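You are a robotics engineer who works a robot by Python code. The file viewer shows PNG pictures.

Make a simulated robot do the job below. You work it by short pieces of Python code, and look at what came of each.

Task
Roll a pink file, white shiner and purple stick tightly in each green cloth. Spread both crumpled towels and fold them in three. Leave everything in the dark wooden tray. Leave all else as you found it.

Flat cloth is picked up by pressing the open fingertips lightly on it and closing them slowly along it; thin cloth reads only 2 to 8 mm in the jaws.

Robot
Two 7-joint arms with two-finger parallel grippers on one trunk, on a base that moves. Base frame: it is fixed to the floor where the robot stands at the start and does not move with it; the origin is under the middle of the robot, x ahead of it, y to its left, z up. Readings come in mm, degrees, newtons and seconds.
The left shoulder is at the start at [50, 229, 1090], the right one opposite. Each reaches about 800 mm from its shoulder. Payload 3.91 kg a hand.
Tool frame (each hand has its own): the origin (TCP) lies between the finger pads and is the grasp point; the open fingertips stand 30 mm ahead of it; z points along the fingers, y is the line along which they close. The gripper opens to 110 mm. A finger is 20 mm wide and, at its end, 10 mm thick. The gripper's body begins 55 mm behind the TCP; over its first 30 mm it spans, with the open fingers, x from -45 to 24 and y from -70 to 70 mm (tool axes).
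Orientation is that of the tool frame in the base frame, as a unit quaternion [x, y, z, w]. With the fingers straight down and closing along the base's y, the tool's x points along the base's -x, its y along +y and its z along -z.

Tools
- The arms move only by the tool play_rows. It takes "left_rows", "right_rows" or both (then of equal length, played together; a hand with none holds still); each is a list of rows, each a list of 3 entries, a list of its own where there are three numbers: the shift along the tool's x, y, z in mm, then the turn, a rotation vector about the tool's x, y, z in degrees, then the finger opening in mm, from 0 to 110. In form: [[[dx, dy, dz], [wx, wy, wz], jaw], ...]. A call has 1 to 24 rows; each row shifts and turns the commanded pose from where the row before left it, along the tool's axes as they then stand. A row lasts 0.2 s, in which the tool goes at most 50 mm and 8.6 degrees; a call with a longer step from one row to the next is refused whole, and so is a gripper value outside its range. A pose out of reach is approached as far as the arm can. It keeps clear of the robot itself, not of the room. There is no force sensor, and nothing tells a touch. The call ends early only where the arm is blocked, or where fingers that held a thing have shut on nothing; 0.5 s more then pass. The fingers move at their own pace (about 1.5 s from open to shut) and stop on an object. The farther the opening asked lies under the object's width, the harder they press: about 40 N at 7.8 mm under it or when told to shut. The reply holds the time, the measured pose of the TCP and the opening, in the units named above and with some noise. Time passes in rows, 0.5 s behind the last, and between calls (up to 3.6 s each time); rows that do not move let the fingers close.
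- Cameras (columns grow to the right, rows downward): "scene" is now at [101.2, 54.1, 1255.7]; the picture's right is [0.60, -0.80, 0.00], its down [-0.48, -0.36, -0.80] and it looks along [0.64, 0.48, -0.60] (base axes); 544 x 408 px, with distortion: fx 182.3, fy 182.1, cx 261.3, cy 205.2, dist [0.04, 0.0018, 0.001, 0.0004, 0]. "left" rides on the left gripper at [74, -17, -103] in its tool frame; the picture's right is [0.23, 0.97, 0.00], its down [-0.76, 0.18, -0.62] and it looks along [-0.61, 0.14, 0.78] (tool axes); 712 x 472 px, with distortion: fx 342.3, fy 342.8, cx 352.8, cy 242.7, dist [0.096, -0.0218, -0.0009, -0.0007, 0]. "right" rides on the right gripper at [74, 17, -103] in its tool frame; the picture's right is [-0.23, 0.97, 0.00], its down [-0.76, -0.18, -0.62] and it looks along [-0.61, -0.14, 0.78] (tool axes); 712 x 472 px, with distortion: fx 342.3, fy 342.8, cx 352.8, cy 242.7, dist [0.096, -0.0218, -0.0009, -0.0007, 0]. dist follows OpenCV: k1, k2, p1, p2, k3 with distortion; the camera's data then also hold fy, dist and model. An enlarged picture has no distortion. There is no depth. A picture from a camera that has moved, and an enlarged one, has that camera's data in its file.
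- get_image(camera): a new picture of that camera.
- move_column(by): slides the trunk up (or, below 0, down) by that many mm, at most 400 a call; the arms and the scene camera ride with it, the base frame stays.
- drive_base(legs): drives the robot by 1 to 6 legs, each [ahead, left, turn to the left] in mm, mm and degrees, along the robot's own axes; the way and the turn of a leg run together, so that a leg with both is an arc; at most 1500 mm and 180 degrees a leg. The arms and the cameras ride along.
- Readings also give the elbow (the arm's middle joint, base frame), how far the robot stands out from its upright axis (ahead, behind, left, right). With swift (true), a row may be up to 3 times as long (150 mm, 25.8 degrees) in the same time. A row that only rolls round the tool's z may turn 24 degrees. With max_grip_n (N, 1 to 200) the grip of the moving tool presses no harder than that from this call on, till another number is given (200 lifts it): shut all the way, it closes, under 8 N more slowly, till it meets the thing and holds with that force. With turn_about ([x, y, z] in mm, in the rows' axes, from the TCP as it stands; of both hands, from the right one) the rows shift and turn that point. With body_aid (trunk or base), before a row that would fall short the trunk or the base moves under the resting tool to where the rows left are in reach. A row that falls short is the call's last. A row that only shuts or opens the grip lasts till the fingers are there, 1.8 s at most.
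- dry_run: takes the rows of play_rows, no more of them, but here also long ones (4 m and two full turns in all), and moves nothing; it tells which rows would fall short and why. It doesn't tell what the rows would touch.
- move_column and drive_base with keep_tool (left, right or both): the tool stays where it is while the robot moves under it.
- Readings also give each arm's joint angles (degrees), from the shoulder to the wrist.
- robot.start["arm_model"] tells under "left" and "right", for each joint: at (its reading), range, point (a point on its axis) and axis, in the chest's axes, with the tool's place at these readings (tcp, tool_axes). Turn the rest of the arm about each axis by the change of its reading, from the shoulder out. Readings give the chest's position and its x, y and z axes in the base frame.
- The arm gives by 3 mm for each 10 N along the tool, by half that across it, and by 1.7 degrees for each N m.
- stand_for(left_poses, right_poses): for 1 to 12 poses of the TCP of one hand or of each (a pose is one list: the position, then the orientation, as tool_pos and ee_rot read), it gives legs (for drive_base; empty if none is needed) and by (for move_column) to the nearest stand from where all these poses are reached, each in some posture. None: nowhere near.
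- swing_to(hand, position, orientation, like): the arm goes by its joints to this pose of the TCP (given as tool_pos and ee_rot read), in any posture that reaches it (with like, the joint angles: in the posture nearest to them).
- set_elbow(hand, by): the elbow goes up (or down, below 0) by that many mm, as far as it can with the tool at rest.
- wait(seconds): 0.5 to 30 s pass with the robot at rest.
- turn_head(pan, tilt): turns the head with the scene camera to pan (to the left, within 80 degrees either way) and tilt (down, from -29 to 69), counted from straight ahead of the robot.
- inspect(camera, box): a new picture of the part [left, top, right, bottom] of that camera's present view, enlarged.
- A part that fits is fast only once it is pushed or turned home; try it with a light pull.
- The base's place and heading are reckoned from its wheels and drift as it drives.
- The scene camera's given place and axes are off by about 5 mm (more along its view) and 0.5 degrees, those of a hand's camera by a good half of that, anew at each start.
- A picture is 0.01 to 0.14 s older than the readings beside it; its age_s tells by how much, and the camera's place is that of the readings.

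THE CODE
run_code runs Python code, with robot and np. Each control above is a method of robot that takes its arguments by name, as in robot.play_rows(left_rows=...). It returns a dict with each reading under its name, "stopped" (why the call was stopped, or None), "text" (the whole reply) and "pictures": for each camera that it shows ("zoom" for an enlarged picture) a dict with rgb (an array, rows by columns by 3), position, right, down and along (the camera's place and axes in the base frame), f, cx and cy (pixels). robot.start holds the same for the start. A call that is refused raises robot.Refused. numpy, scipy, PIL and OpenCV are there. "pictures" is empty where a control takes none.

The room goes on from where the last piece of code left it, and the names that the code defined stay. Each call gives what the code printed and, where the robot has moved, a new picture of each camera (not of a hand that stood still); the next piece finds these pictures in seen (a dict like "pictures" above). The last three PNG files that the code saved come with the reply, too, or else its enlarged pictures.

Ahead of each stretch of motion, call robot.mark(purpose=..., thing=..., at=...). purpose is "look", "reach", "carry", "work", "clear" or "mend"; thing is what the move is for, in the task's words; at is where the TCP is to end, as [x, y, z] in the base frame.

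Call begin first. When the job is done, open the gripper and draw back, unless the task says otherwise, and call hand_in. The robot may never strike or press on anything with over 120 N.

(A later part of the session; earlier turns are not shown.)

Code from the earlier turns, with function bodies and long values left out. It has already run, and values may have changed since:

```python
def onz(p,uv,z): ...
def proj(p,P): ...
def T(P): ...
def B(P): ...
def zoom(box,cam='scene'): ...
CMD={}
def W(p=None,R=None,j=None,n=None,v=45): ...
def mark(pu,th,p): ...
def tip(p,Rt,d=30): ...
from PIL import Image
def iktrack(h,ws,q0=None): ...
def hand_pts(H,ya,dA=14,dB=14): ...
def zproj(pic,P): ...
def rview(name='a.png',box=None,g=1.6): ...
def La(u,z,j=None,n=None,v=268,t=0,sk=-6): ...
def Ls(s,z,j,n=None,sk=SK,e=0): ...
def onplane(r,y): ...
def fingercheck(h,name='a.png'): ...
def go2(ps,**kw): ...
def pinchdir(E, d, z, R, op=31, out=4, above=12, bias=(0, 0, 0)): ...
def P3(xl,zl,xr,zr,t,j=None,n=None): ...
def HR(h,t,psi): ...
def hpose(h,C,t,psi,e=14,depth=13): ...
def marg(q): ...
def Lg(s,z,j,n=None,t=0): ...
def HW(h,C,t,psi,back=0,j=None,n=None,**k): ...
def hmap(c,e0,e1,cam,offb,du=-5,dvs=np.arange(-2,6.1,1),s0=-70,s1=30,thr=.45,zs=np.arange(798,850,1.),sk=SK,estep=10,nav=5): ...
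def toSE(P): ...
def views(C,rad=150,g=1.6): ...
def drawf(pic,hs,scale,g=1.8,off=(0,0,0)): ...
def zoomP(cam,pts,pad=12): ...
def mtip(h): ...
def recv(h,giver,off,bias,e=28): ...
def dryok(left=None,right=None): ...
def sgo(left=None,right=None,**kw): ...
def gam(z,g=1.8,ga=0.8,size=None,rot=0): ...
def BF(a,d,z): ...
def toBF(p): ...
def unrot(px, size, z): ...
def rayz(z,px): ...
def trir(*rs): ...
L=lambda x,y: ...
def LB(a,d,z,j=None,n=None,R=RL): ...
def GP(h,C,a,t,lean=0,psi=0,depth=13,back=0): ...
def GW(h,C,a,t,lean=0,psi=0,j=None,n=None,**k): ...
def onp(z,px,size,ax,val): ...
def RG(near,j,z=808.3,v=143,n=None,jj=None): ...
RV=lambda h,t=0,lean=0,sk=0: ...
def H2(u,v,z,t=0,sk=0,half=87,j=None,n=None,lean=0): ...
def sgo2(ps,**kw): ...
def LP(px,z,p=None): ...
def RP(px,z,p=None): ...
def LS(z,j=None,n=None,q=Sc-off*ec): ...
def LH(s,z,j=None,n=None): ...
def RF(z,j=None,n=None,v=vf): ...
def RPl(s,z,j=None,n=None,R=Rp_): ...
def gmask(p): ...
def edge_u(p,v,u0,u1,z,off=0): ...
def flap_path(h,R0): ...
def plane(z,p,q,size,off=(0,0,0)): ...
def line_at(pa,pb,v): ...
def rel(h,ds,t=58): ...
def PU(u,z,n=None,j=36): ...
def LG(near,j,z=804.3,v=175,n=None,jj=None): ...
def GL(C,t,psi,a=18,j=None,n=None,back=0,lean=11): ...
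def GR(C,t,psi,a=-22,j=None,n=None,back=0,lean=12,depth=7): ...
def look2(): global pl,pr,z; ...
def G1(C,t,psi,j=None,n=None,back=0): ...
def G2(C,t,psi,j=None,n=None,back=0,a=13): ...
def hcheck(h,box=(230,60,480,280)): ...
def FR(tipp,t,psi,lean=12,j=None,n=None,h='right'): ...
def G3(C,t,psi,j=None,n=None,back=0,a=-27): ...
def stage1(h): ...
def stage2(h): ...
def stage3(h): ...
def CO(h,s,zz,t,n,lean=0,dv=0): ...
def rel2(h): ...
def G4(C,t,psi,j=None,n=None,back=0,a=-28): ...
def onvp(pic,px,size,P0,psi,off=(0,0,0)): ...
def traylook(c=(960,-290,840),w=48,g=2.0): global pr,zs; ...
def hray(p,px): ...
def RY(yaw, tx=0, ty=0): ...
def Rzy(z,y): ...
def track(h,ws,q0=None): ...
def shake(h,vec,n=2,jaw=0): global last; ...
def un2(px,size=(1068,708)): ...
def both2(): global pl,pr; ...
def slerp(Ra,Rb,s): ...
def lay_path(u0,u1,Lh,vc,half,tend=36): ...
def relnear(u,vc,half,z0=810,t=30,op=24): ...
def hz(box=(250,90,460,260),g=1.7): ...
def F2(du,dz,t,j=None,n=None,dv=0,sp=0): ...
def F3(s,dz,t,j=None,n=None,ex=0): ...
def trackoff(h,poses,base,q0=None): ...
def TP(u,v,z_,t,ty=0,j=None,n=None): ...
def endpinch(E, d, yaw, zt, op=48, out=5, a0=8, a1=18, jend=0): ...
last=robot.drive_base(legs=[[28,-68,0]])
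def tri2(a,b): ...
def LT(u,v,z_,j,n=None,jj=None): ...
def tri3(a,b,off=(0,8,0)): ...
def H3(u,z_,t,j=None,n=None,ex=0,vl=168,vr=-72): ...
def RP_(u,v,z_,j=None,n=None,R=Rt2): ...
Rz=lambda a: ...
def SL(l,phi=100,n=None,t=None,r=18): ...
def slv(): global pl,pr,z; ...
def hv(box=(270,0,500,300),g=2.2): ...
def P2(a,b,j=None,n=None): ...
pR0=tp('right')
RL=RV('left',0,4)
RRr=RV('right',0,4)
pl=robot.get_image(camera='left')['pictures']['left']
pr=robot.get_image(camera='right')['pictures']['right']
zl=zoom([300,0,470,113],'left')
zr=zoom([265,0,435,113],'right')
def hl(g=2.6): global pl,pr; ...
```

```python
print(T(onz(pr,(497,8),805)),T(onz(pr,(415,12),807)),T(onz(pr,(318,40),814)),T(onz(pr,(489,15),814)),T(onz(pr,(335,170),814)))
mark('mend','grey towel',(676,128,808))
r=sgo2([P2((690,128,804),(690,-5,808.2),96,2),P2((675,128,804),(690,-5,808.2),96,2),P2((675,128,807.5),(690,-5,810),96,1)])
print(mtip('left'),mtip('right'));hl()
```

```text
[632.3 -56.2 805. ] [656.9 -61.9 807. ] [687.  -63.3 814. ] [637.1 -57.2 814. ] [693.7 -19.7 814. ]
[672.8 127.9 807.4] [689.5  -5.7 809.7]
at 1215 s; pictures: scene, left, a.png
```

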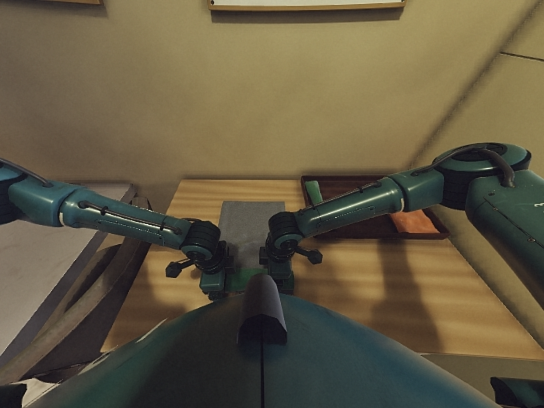

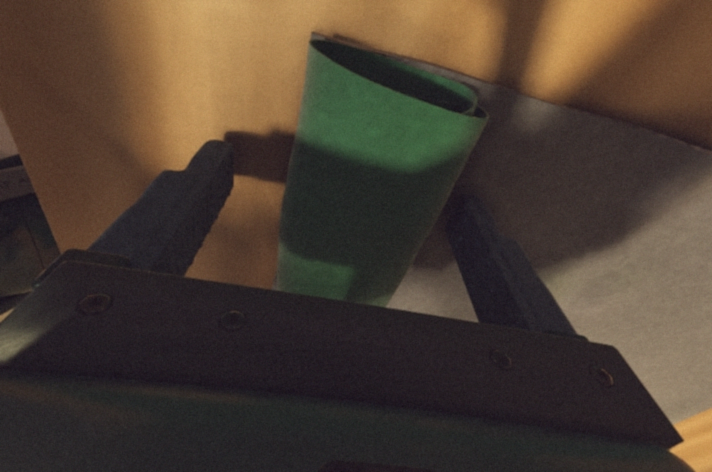

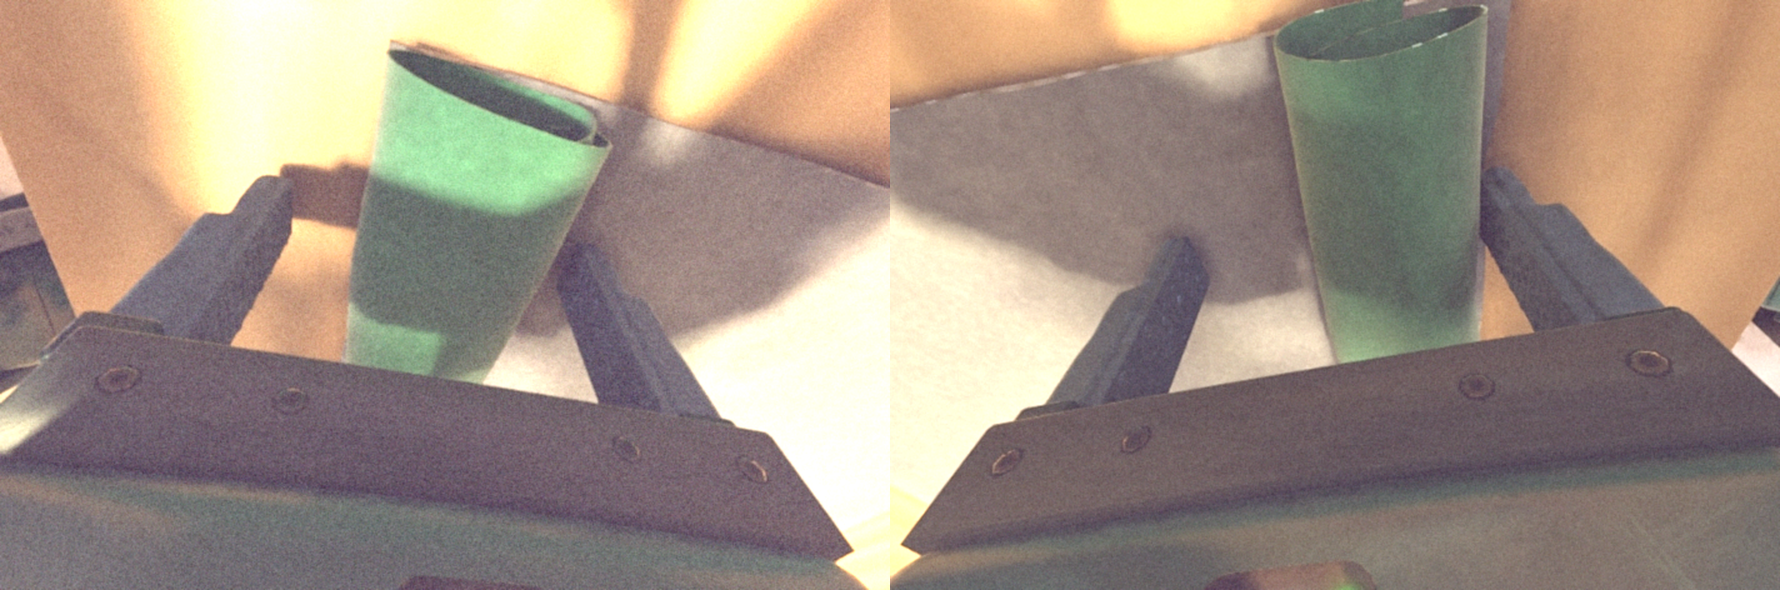

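```python
fL=T(onz(pl,(290,165),810));rL=T(onz(pl,(452,195),810));fR=T(onz(pr,(473,160),814));rR=T(onz(pr,(335,200),814));print(fL,rL,fR,rR)
uL=rL[0]+2;uR=rR[0]+2
mark('work','green cloth roll 2',(uR-16,-5,808))
ps_=[P2((uL+4-43,128,806.2),(uR+6-43,-5,808.6),86,3)]
for j in(76,68,60,53,47,42,37,32):
    e=(76-j)*0.10
    ps_.append(P2((uL-e-j/2,128,806),(uR-e-j/2,-5,808.3),j,1))
ps_+=[P2((uL-5-14,128,806),(uR-5-14,-5,808.3),0,3),(W(n=4),W(n=4))]
r=sgo2(ps_,max_grip_n=8)
print(mtip('left'),mtip('right'),last['left_finger_gap'],last['right_finger_gap']);hl()
```

```text
[645.8 135.9 810. ] [714.9 138.4 810. ] [639.9  -9.8 814. ] [697.7  -4.5 814. ]
[696.  127.3 805.9] [680.1  -4.9 808.1] 29.6 16.9
at 1222 s; pictures: scene, right, left, a.png
```

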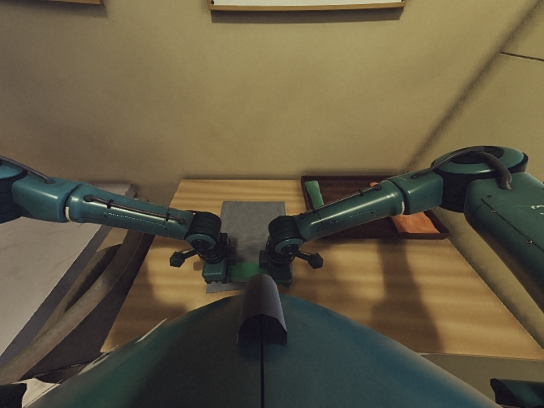

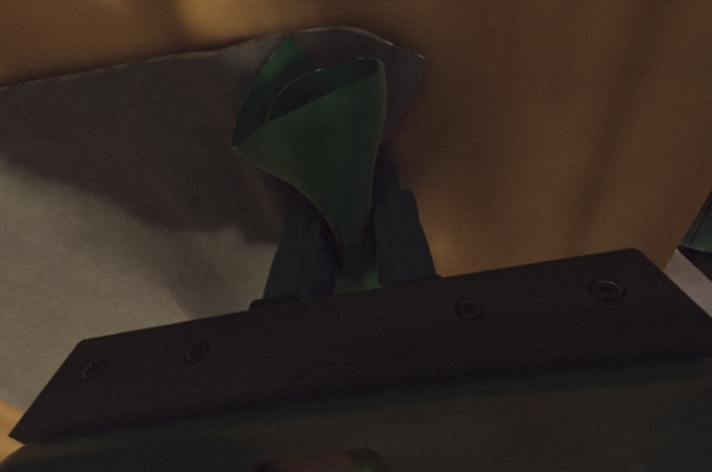

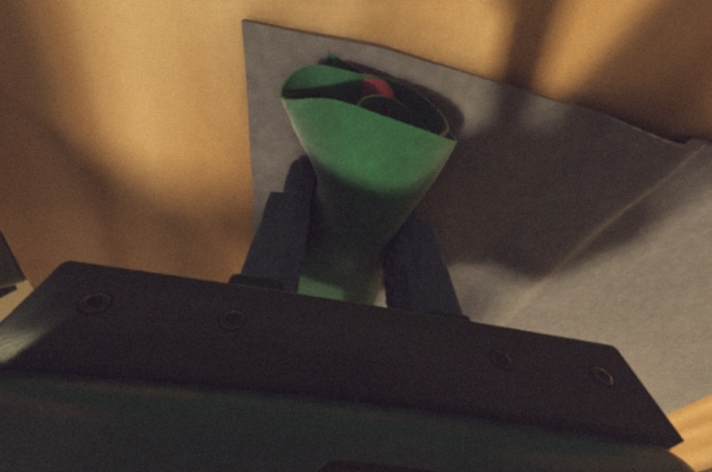

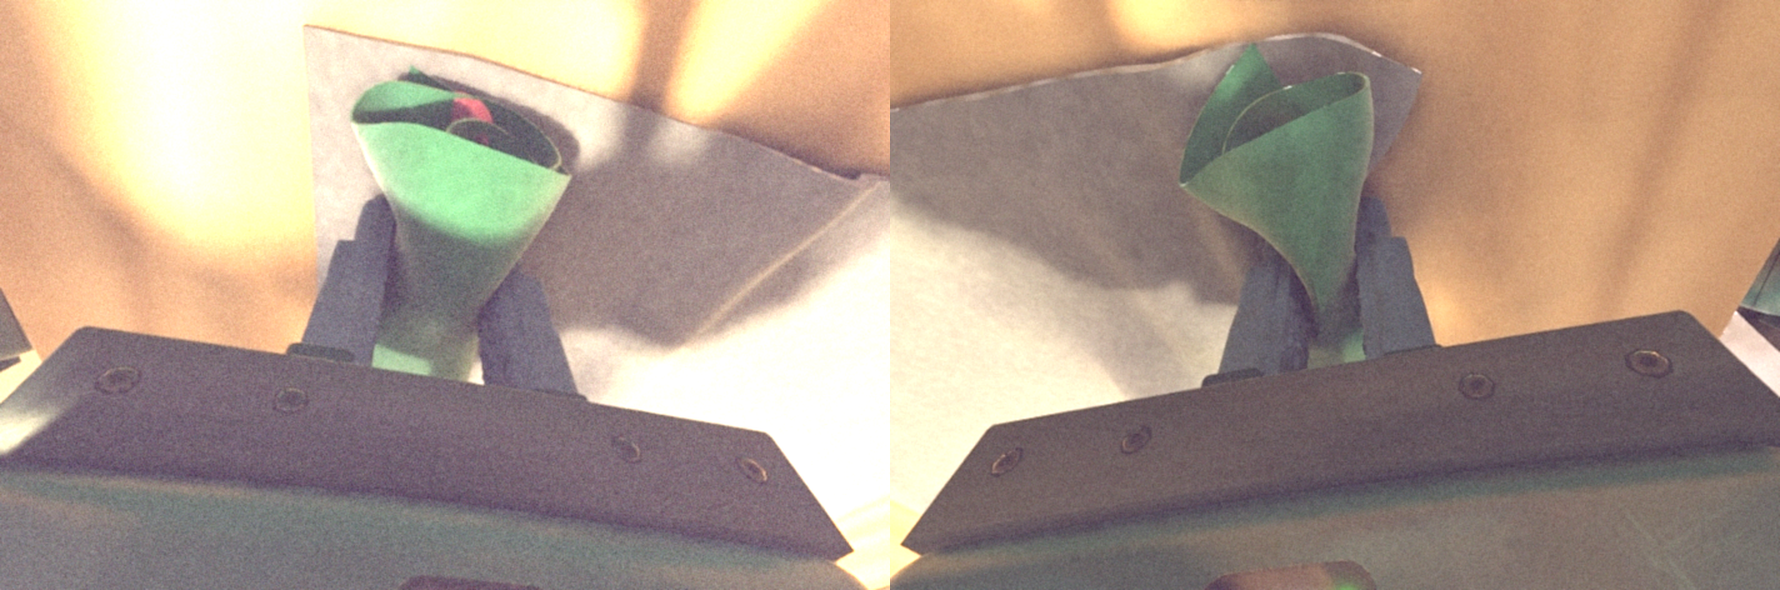

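```python
zl=zoom([255,20,495,200],'left');zr=zoom([210,10,450,190],'right')
Image.fromarray(np.hstack([np.array(gam(p,3.0,0.7,size=(880,660))) for p in(zl,zr)])).save('a.png')
ps=robot.get_image(camera='scene')['pictures']['scene']
q=proj(ps,[B((690,55,810))])[0];w=62
zs=zoom([q[0]-w,q[1]-w*.62,q[0]+w,q[1]+w*.62]);gam(zs,1.8,0.8,size=(1400,868)).save('b.png')
print(mtip('left'), mtip('right'))
```

```text
[696.  127.3 805.9] [680.1  -4.9 808.1]
at 1222 s; pictures: a.png, b.png
```

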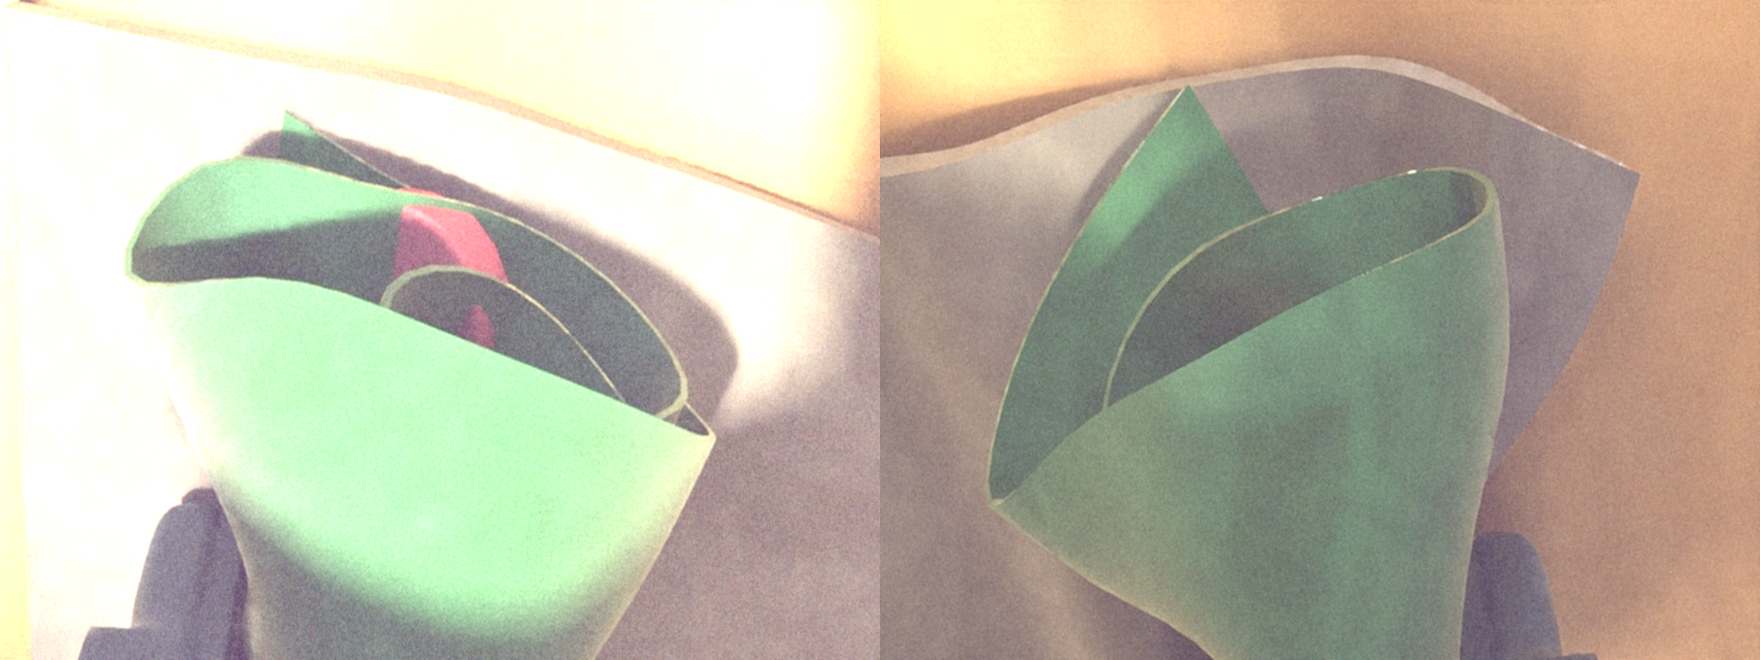

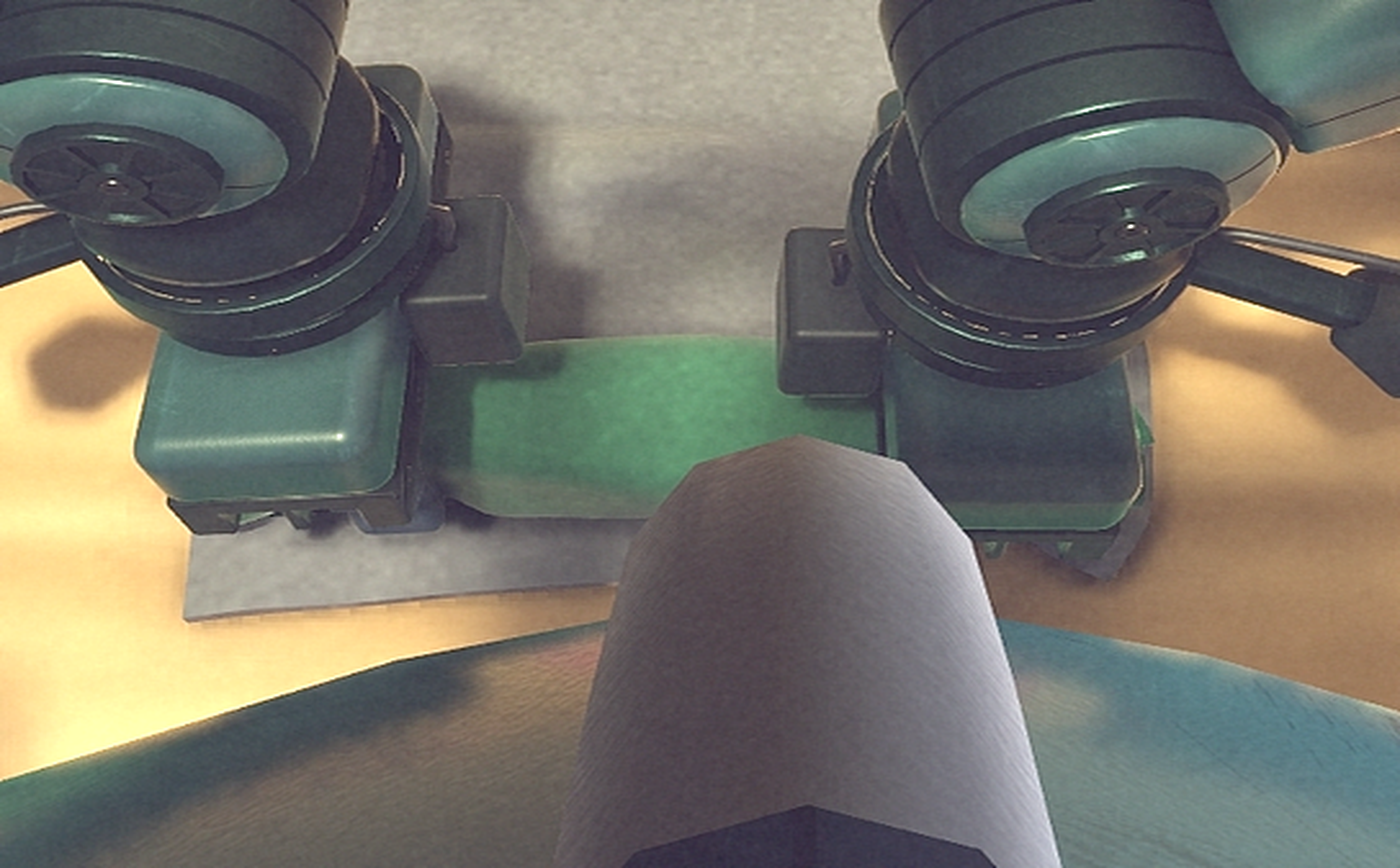

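```python
print('file end',T(onz(pl,(378,80),812)),'roll end',T(onz(pl,(350,68),809)),'tail corner',T(onz(pl,(333,51),805)))
mark('mend','grey towel',(662,-5,812))
def PR(p,j=None,n=None,R=None):
    R=RRr if R is None else R
    return W(tip(np.array(p,float),R),R,j,n=n)
def PL(p,j=None,n=None,R=None):
    R=RL if R is None else R
    return W(tip(np.array(p,float),R),R,j,n=n)
r=sgo(right=[PR((678,-5,807.5),28,2),PR((674,-5,807.3),42,2),PR((670,-5,807.3),58,2),PR((667,-5,807.3),74,2),PR((667,-3,815),78,2)],max_grip_n=15)
print(mtip('left'),mtip('right'),last['left_finger_gap'],last['right_finger_gap']);hl()
```

```text
file end [694.4 175.4 812. ] roll end [684.8 175.8 809. ] tail corner [678.4 178.3 805. ]
[695.9 127.5 805.7] [666.8  -3.4 814.1] 29.6 78.0
at 1225 s; pictures: scene, right, a.png
```

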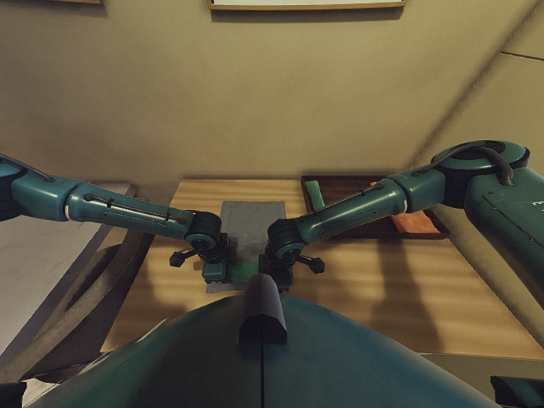

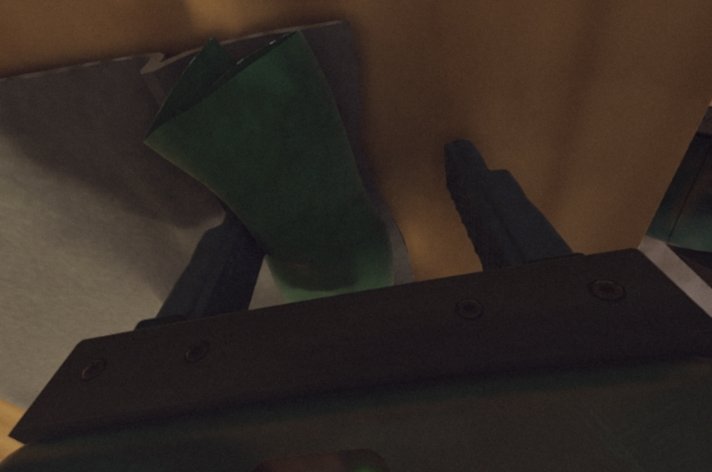

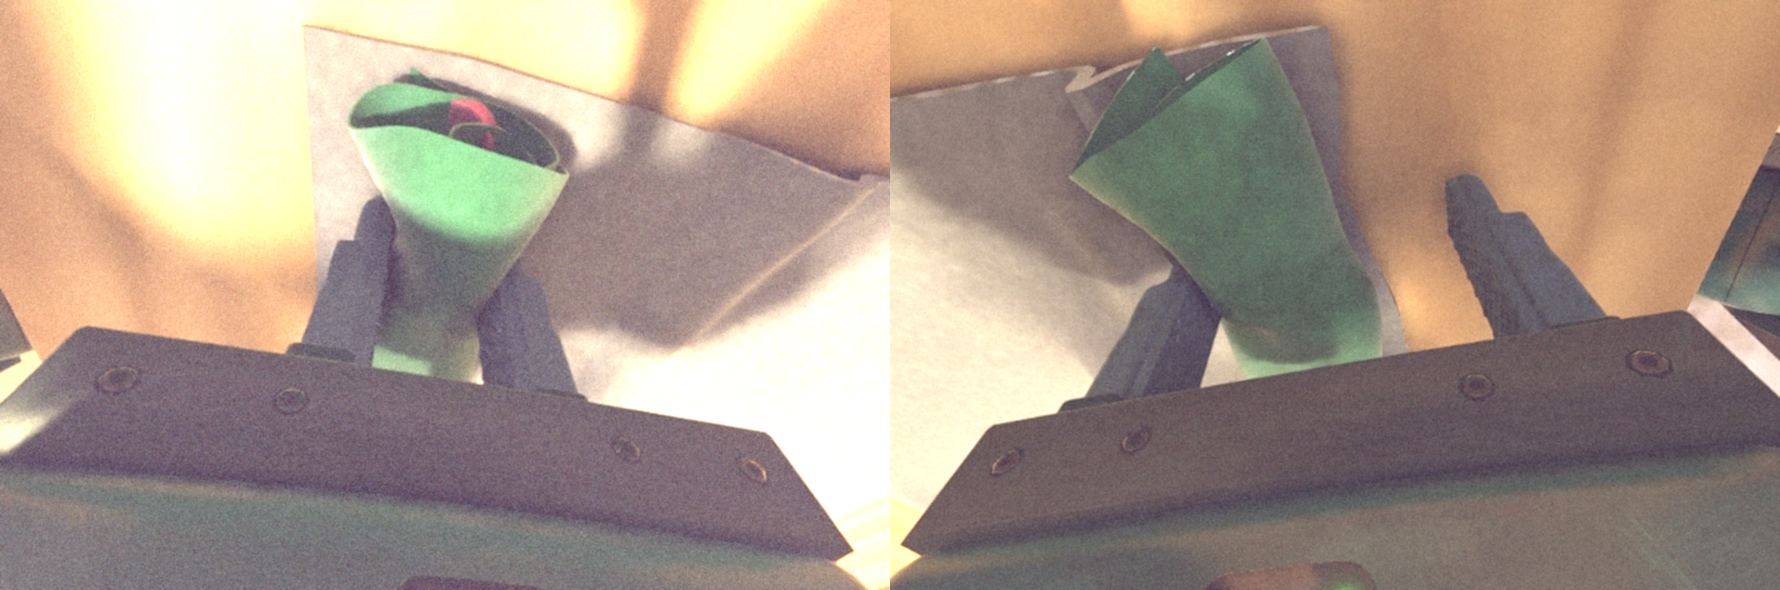

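```python
print(T(onz(pr,(388,250),816)),T(onz(pr,(268,268),816)),T(onz(pr,(345,22),805)),T(onz(pr,(412,280),805)))
mark('reach','green cloth roll 2',(688,22,810))
r=sgo(right=[PR((686,4,816),78,2),PR((688,22,815),72,2),PR((688,22,811),62,2)]+[PR((688,22,811),j,1) for j in(56,50,45,40,35)]+[PR((688,22,811),0,3),W(n=3)],max_grip_n=7)
print(mtip('left'),mtip('right'),last['left_finger_gap'],last['right_finger_gap']);hl()
```

```text
[657.5  34.8 816. ] [720.7  32.2 816. ] [655.4 -61.3 805. ] [648.4  73.5 805. ]
[696.1 127.6 805.8] [687.9  21.6 810.7] 30.4 30.9
at 1230 s; pictures: scene, right, a.png
```

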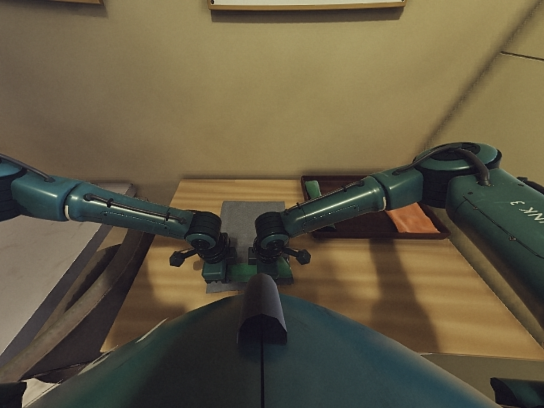

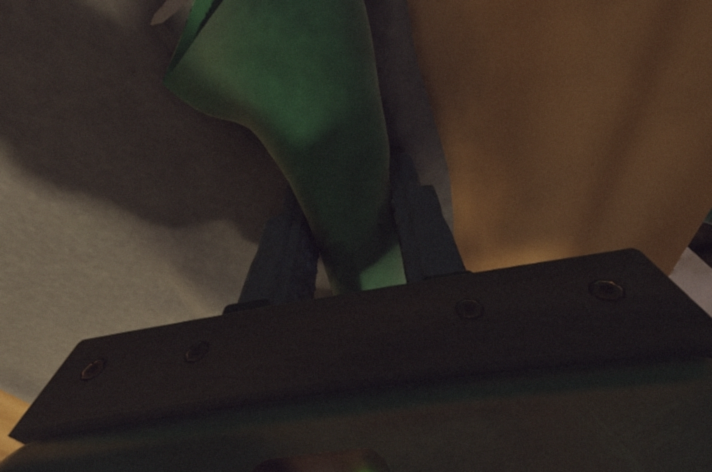

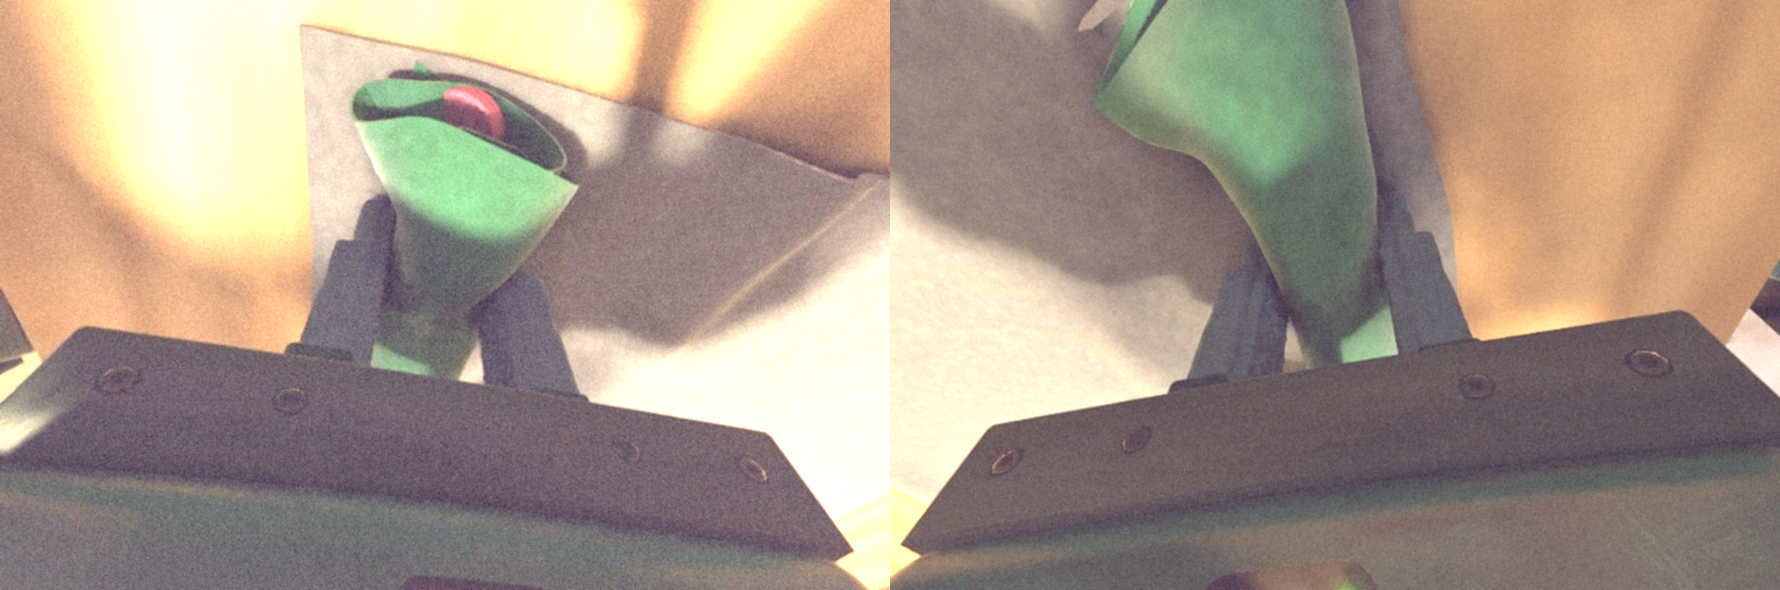

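```python
zl=zoom([300,35,470,165],'left');gam(zl,2.4,0.75,size=(1190,910)).save('a.png')
```

```text
at 1234 s; pictures: a.png
```

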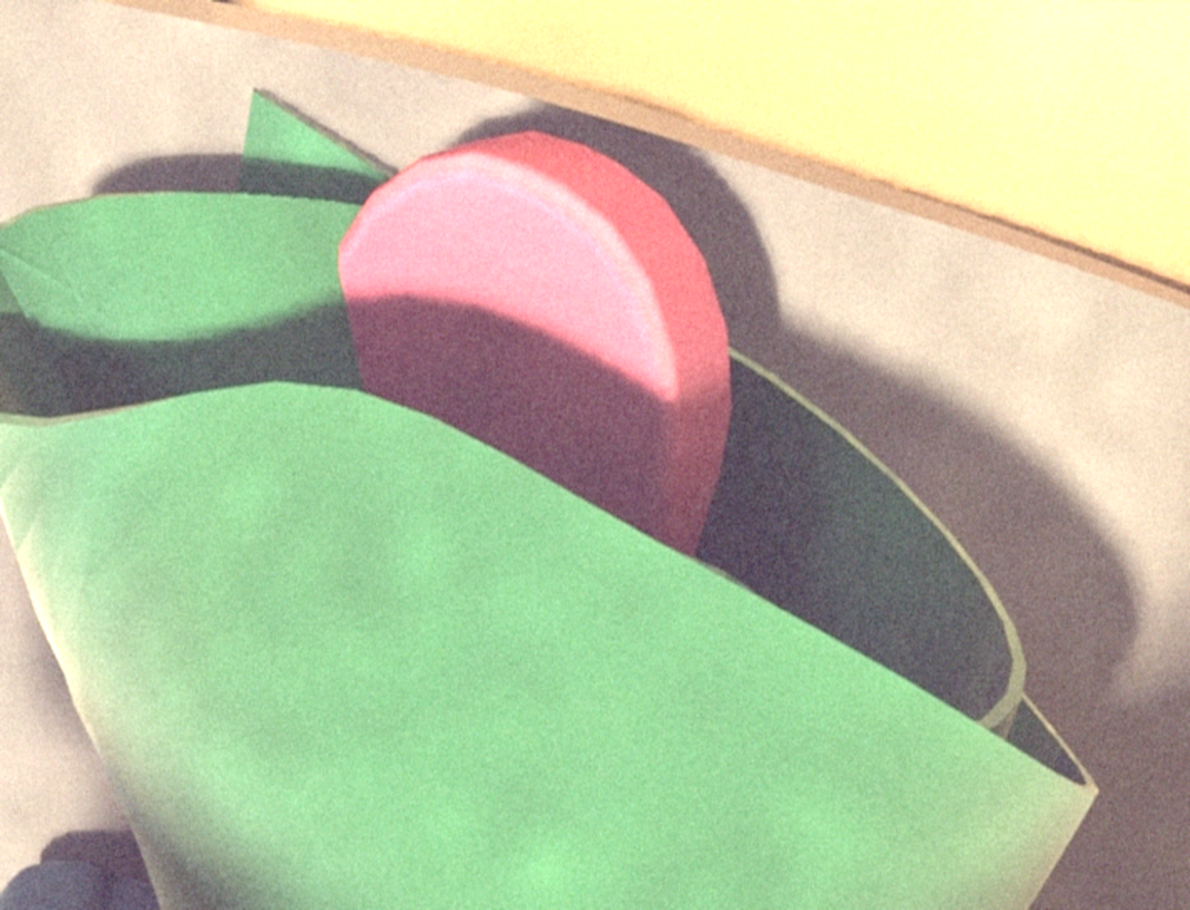

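```python
mark('carry','green cloth roll 2',(824,22,812))
r=sgo2([P2((698,127.5,815),(690,22,820),None,2),P2((712,127.5,826),(704,22,831),None,2),P2((770,127.5,828),(762,22,833),None,3),P2((818,127.5,818),(810,22,823),None,3),P2((832,127.5,808.5),(824,22,813.5),None,2)])
print(mtip('left'),mtip('right'),last['left_finger_gap'],last['right_finger_gap']);hl()
```

```text
[829.8 127.  810. ] [823.1  22.2 814.5] 30.4 29.9
at 1237 s; pictures: scene, right, left, a.png
```

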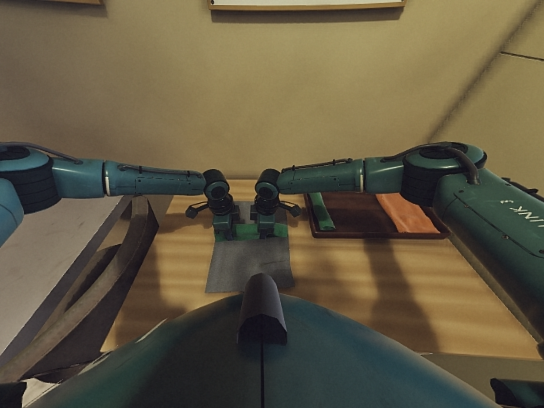

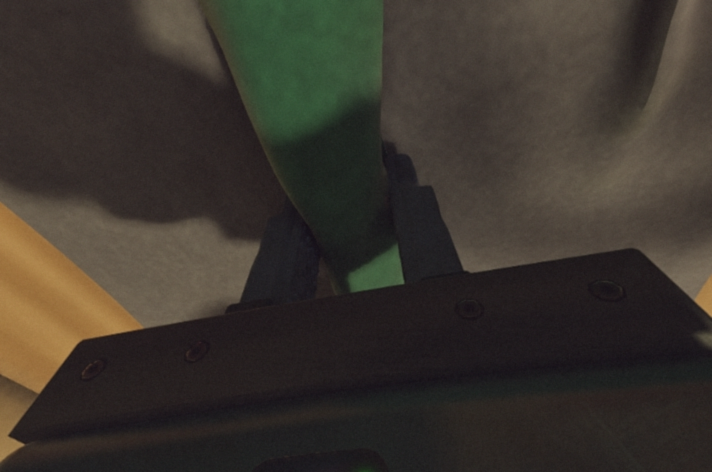

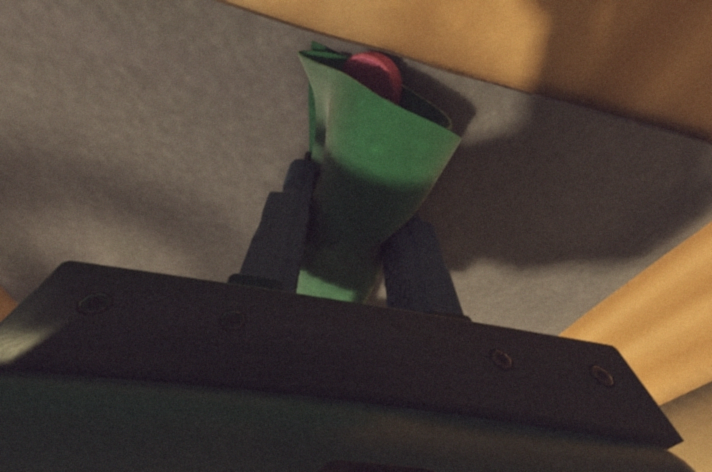

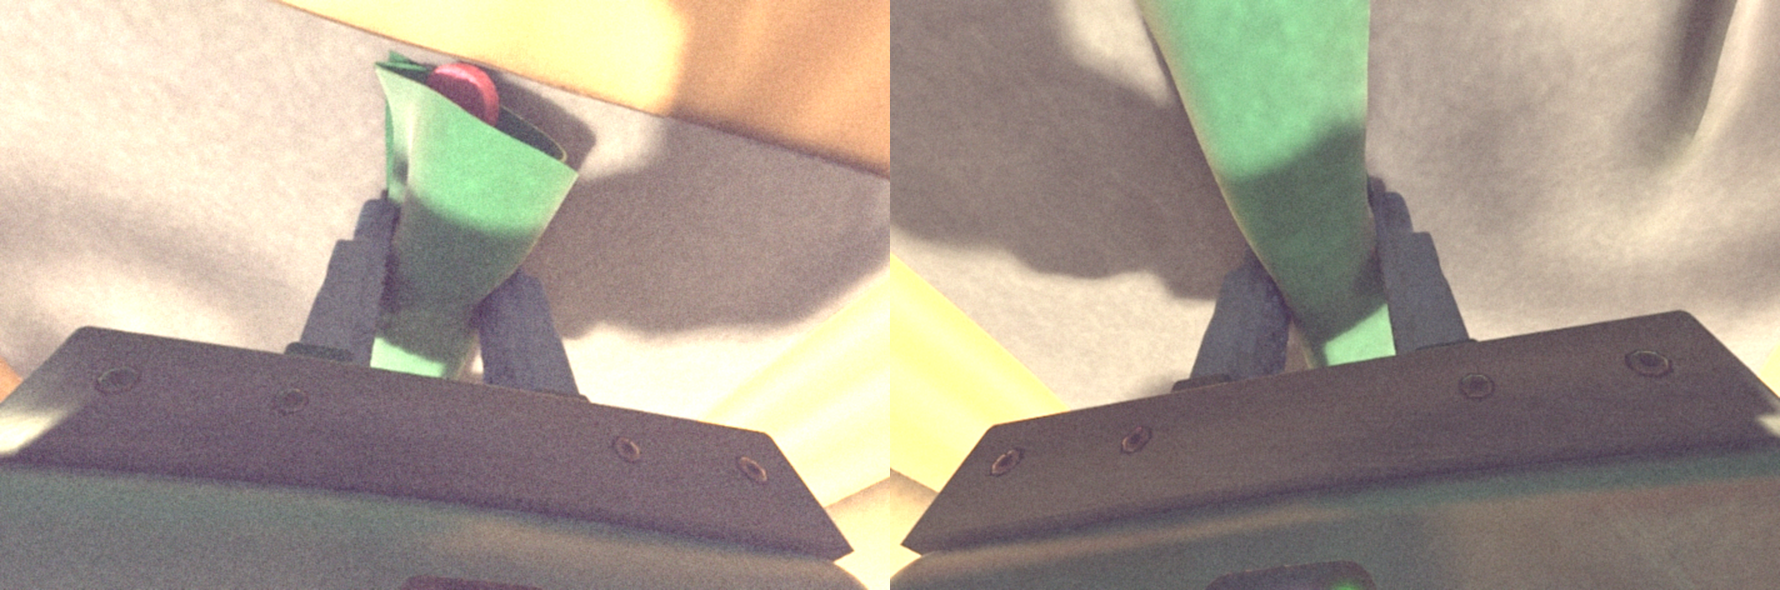

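```python
mark('clear','green cloth roll 2',(800,-20,880))
r=sgo2([P2((832,127.5,809),(824,22,813.5),38,2),P2((833,127.5,810),(825,22,814),50,2),P2((834,127.5,812),(826,22,816),66,2),P2((834,128,826),(826,22,830),78,2),P2((834,132,858),(826,20,862),80,2)],max_grip_n=30)
Rl2=RV('left',0,30)
print(Rl2[:,2])
mark('reach','pink file',(830,225,850))
r=sgo(left=[PL((832,180,872),45,3,RV('left',0,17)),PL((830,222,856),8,4,Rl2)],right=[PR((790,-20,880),45,3),PR((700,-50,860),12,4)])
print(mtip('left'),mtip('right'),last['left_finger_gap'],last['right_finger_gap']);hl(2.0)
ps=robot.get_image(camera='scene')['pictures']['scene']
q=proj(ps,[B((800,70,810))])[0];w=56
zs=zoom([q[0]-w,q[1]-w*.7,q[0]+w,q[1]+w*.7]);gam(zs,1.6,0.85,size=(1400,980)).save('b.png')
```

```text
[ 0.  -0.5 -0.9]
[828.6 222.3 856.4] [699.6 -50.1 859.8] 9.6 12.7
at 1248 s; pictures: scene, right, left, a.png, b.png
```

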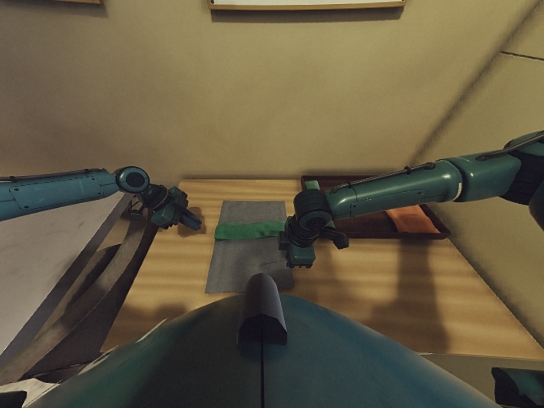

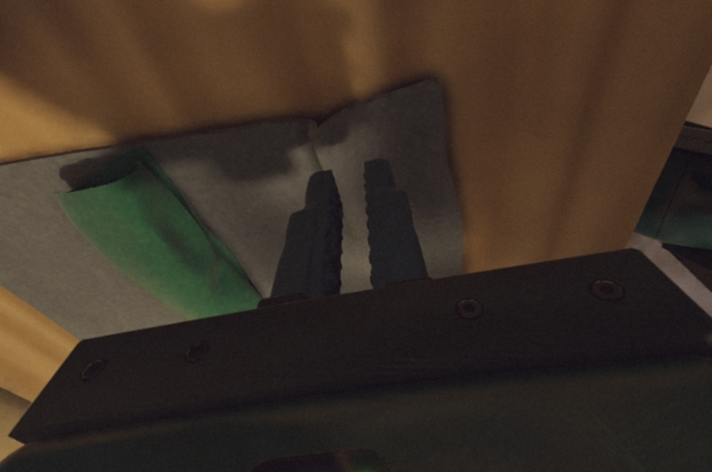

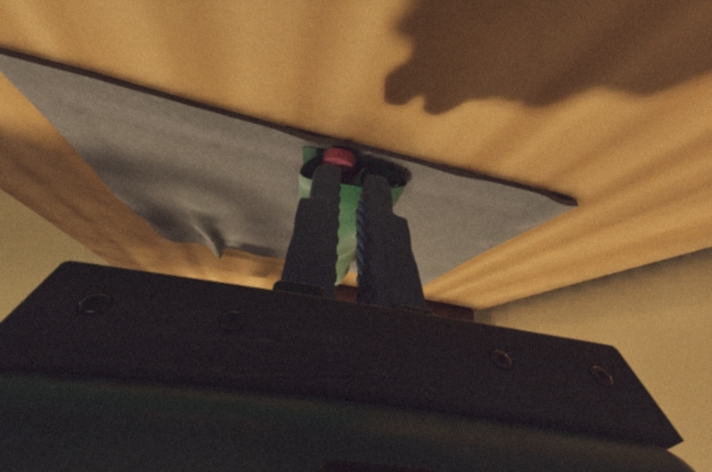

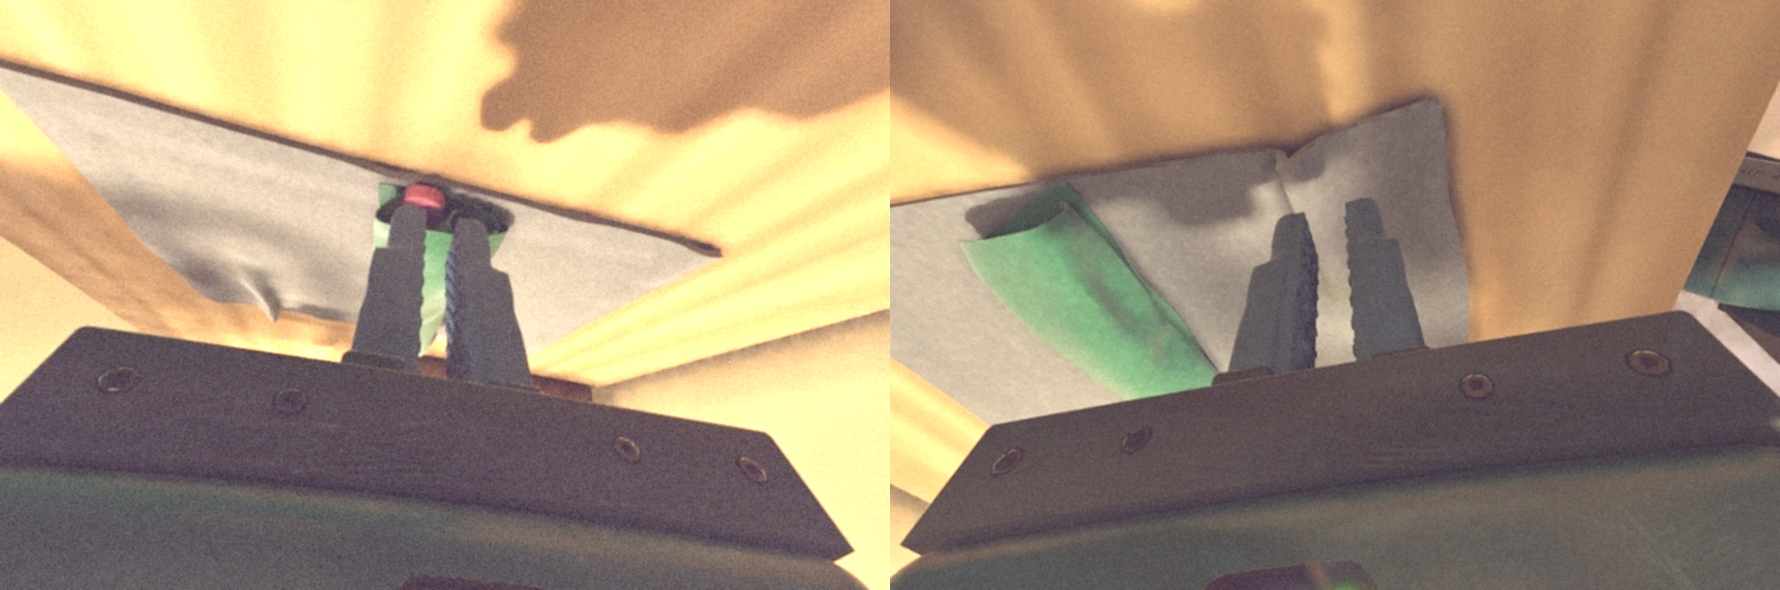

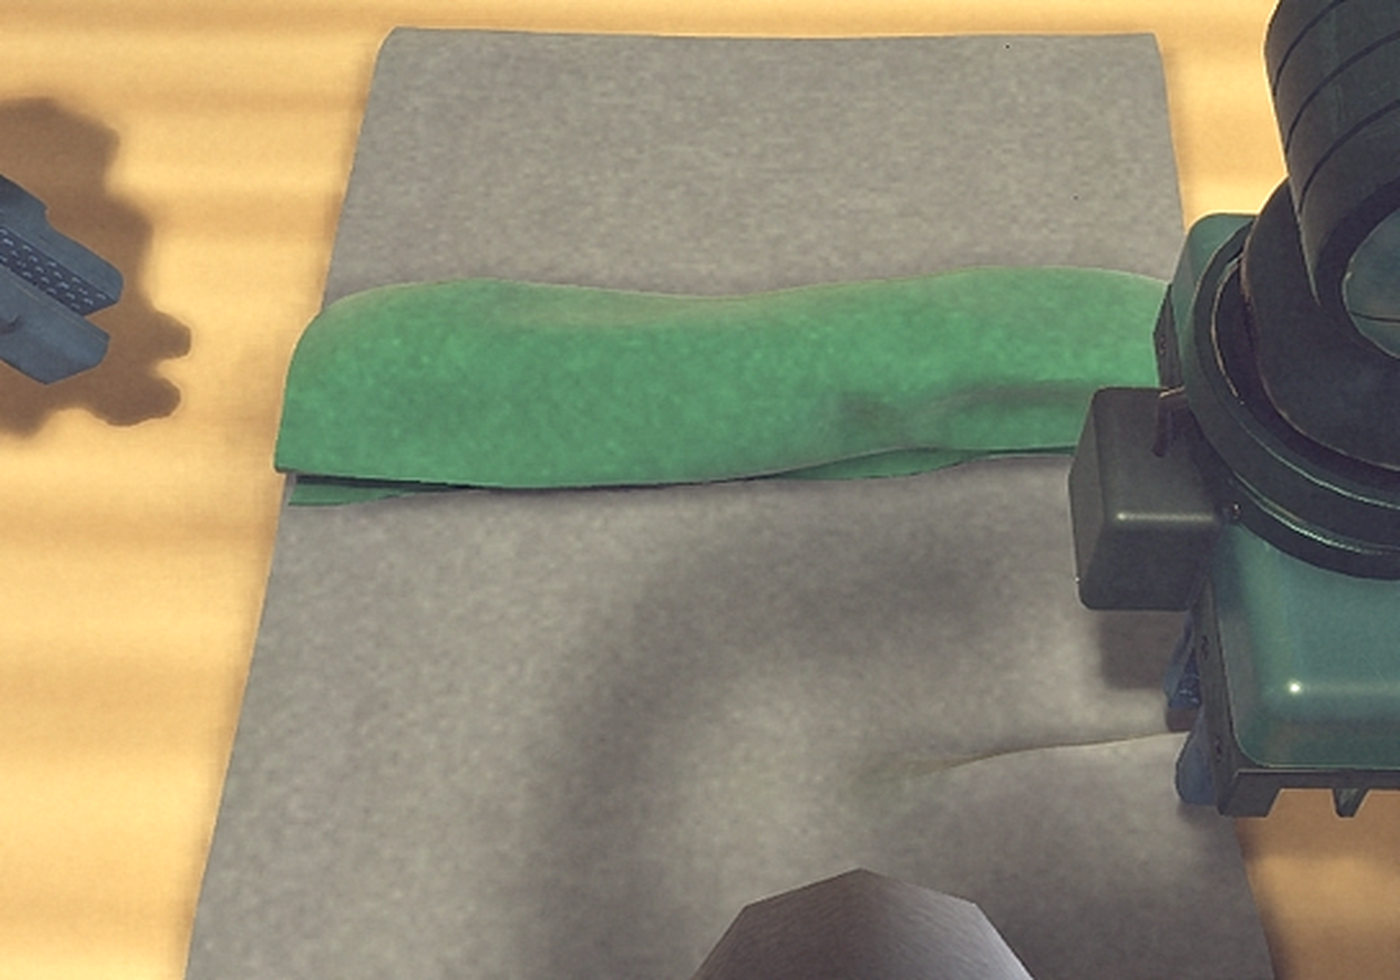

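```python
zl=zoom([290,125,420,215],'left');gam(zl,2.6,0.7,size=(1300,900)).save('a.png')
for zz in(808,812,816): print(zz,T(onz(pl,(340,155),zz)))
print('cam',T(pl['position']))
print('tail corner',T(onz(pl,(304,146),804)))
print('towel NR corner',T(onz(pr,(433,80),806)),'pleat',T(onz(pr,(312,120),812)))
for px,zz in[((290,505),807),((276,468),815),((330,305),822),((700,297),822),((700,485),813),((1050,268),822),((1050,450),813),((900,477),807)]:
    print(px,onp(zs,px,(1400,980),2,zz))
```

```text
808 [824.7 180.7 808. ]
812 [824.4 186.1 812. ]
816 [824.  191.5 816. ]
cam [812.4 352.2 934.9]
tail corner [802.7 176.  804. ]
towel NR corner [654.1 -66.6 806. ] pleat [716.8 -64.4 812. ]
(290, 505) [800.8 179.3 807. ]
(276, 468) [808.2 182.7 815. ]
(330, 305) [860.4 174.5 822. ]
(700, 297) [861.6  71.5 822. ]
(700, 485) [801.9  70.1 813. ]
(1050, 268) [870.9 -27.1 822. ]
(1050, 450) [812.  -23.5 813. ]
(900, 477) [807.4  16.8 807. ]
at 1250 s; pictures: a.png
```

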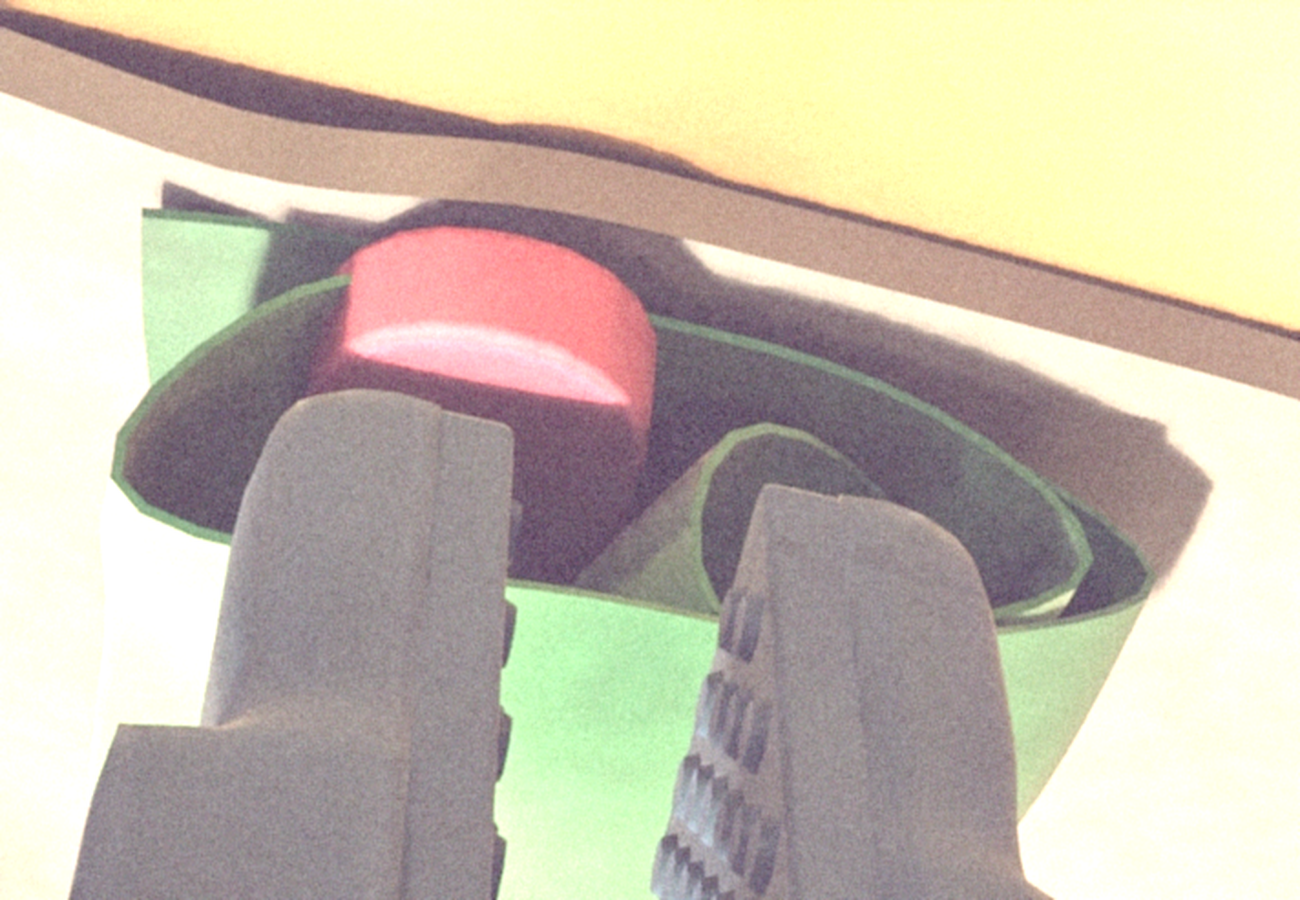

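```python
Rp=RY(0,0,-60);print(Rp)
JP=66
def PF(u,v,z_,n=None,R=Rp,j=JP):
    # (u,v,z): middle of the LOWER fingertip's end face
    y=R[:,1]*np.sign(R[2,1]);return W(tip(np.array([u,v,z_],float)+y*(j/2+5),R),R,j,n=n)
print(dryok(left=[PF(823,215,830),PF(823,195,814),PF(823,160,814)]))
mark('mend','grey towel',(648,-54,804))
Rm=slerp(CMD['left'][1],Rp,0.5) if slerp.__code__.co_argcount==3 else None
r=sgo(left=[PL((826,215,880),40,7,Rm),PF(823,212,832,8)],
      right=[PR((676,-52,822),12,3),PR((674,-52,803.5),12,3),PR((662,-53,803.5),12,2),PR((648,-54,803.5),12,3),PR((648,-54,816),12,1),PR((690,-60,865),30,3)])
print(mtip('left'),mtip('right'),last['left_finger_gap'],last['right_finger_gap']);hl(2.0)
ps=robot.get_image(camera='scene')['pictures']['scene']
q=proj(ps,[B((820,190,830))])[0];w=32
zs=zoom([q[0]-w,q[1]-w*.7,q[0]+w,q[1]+w*.7]);gam(zs,1.6,0.85,size=(1200,840)).save('b.png')
```

```text
[[-1.   0.   0. ]
 [ 0.   0.5 -0.9]
 [ 0.  -0.9 -0.5]]
True
[821.6 193.  864.9] [690.  -60.3 864.5] 65.5 30.4
at 1256 s; pictures: scene, right, left, a.png, b.png
```

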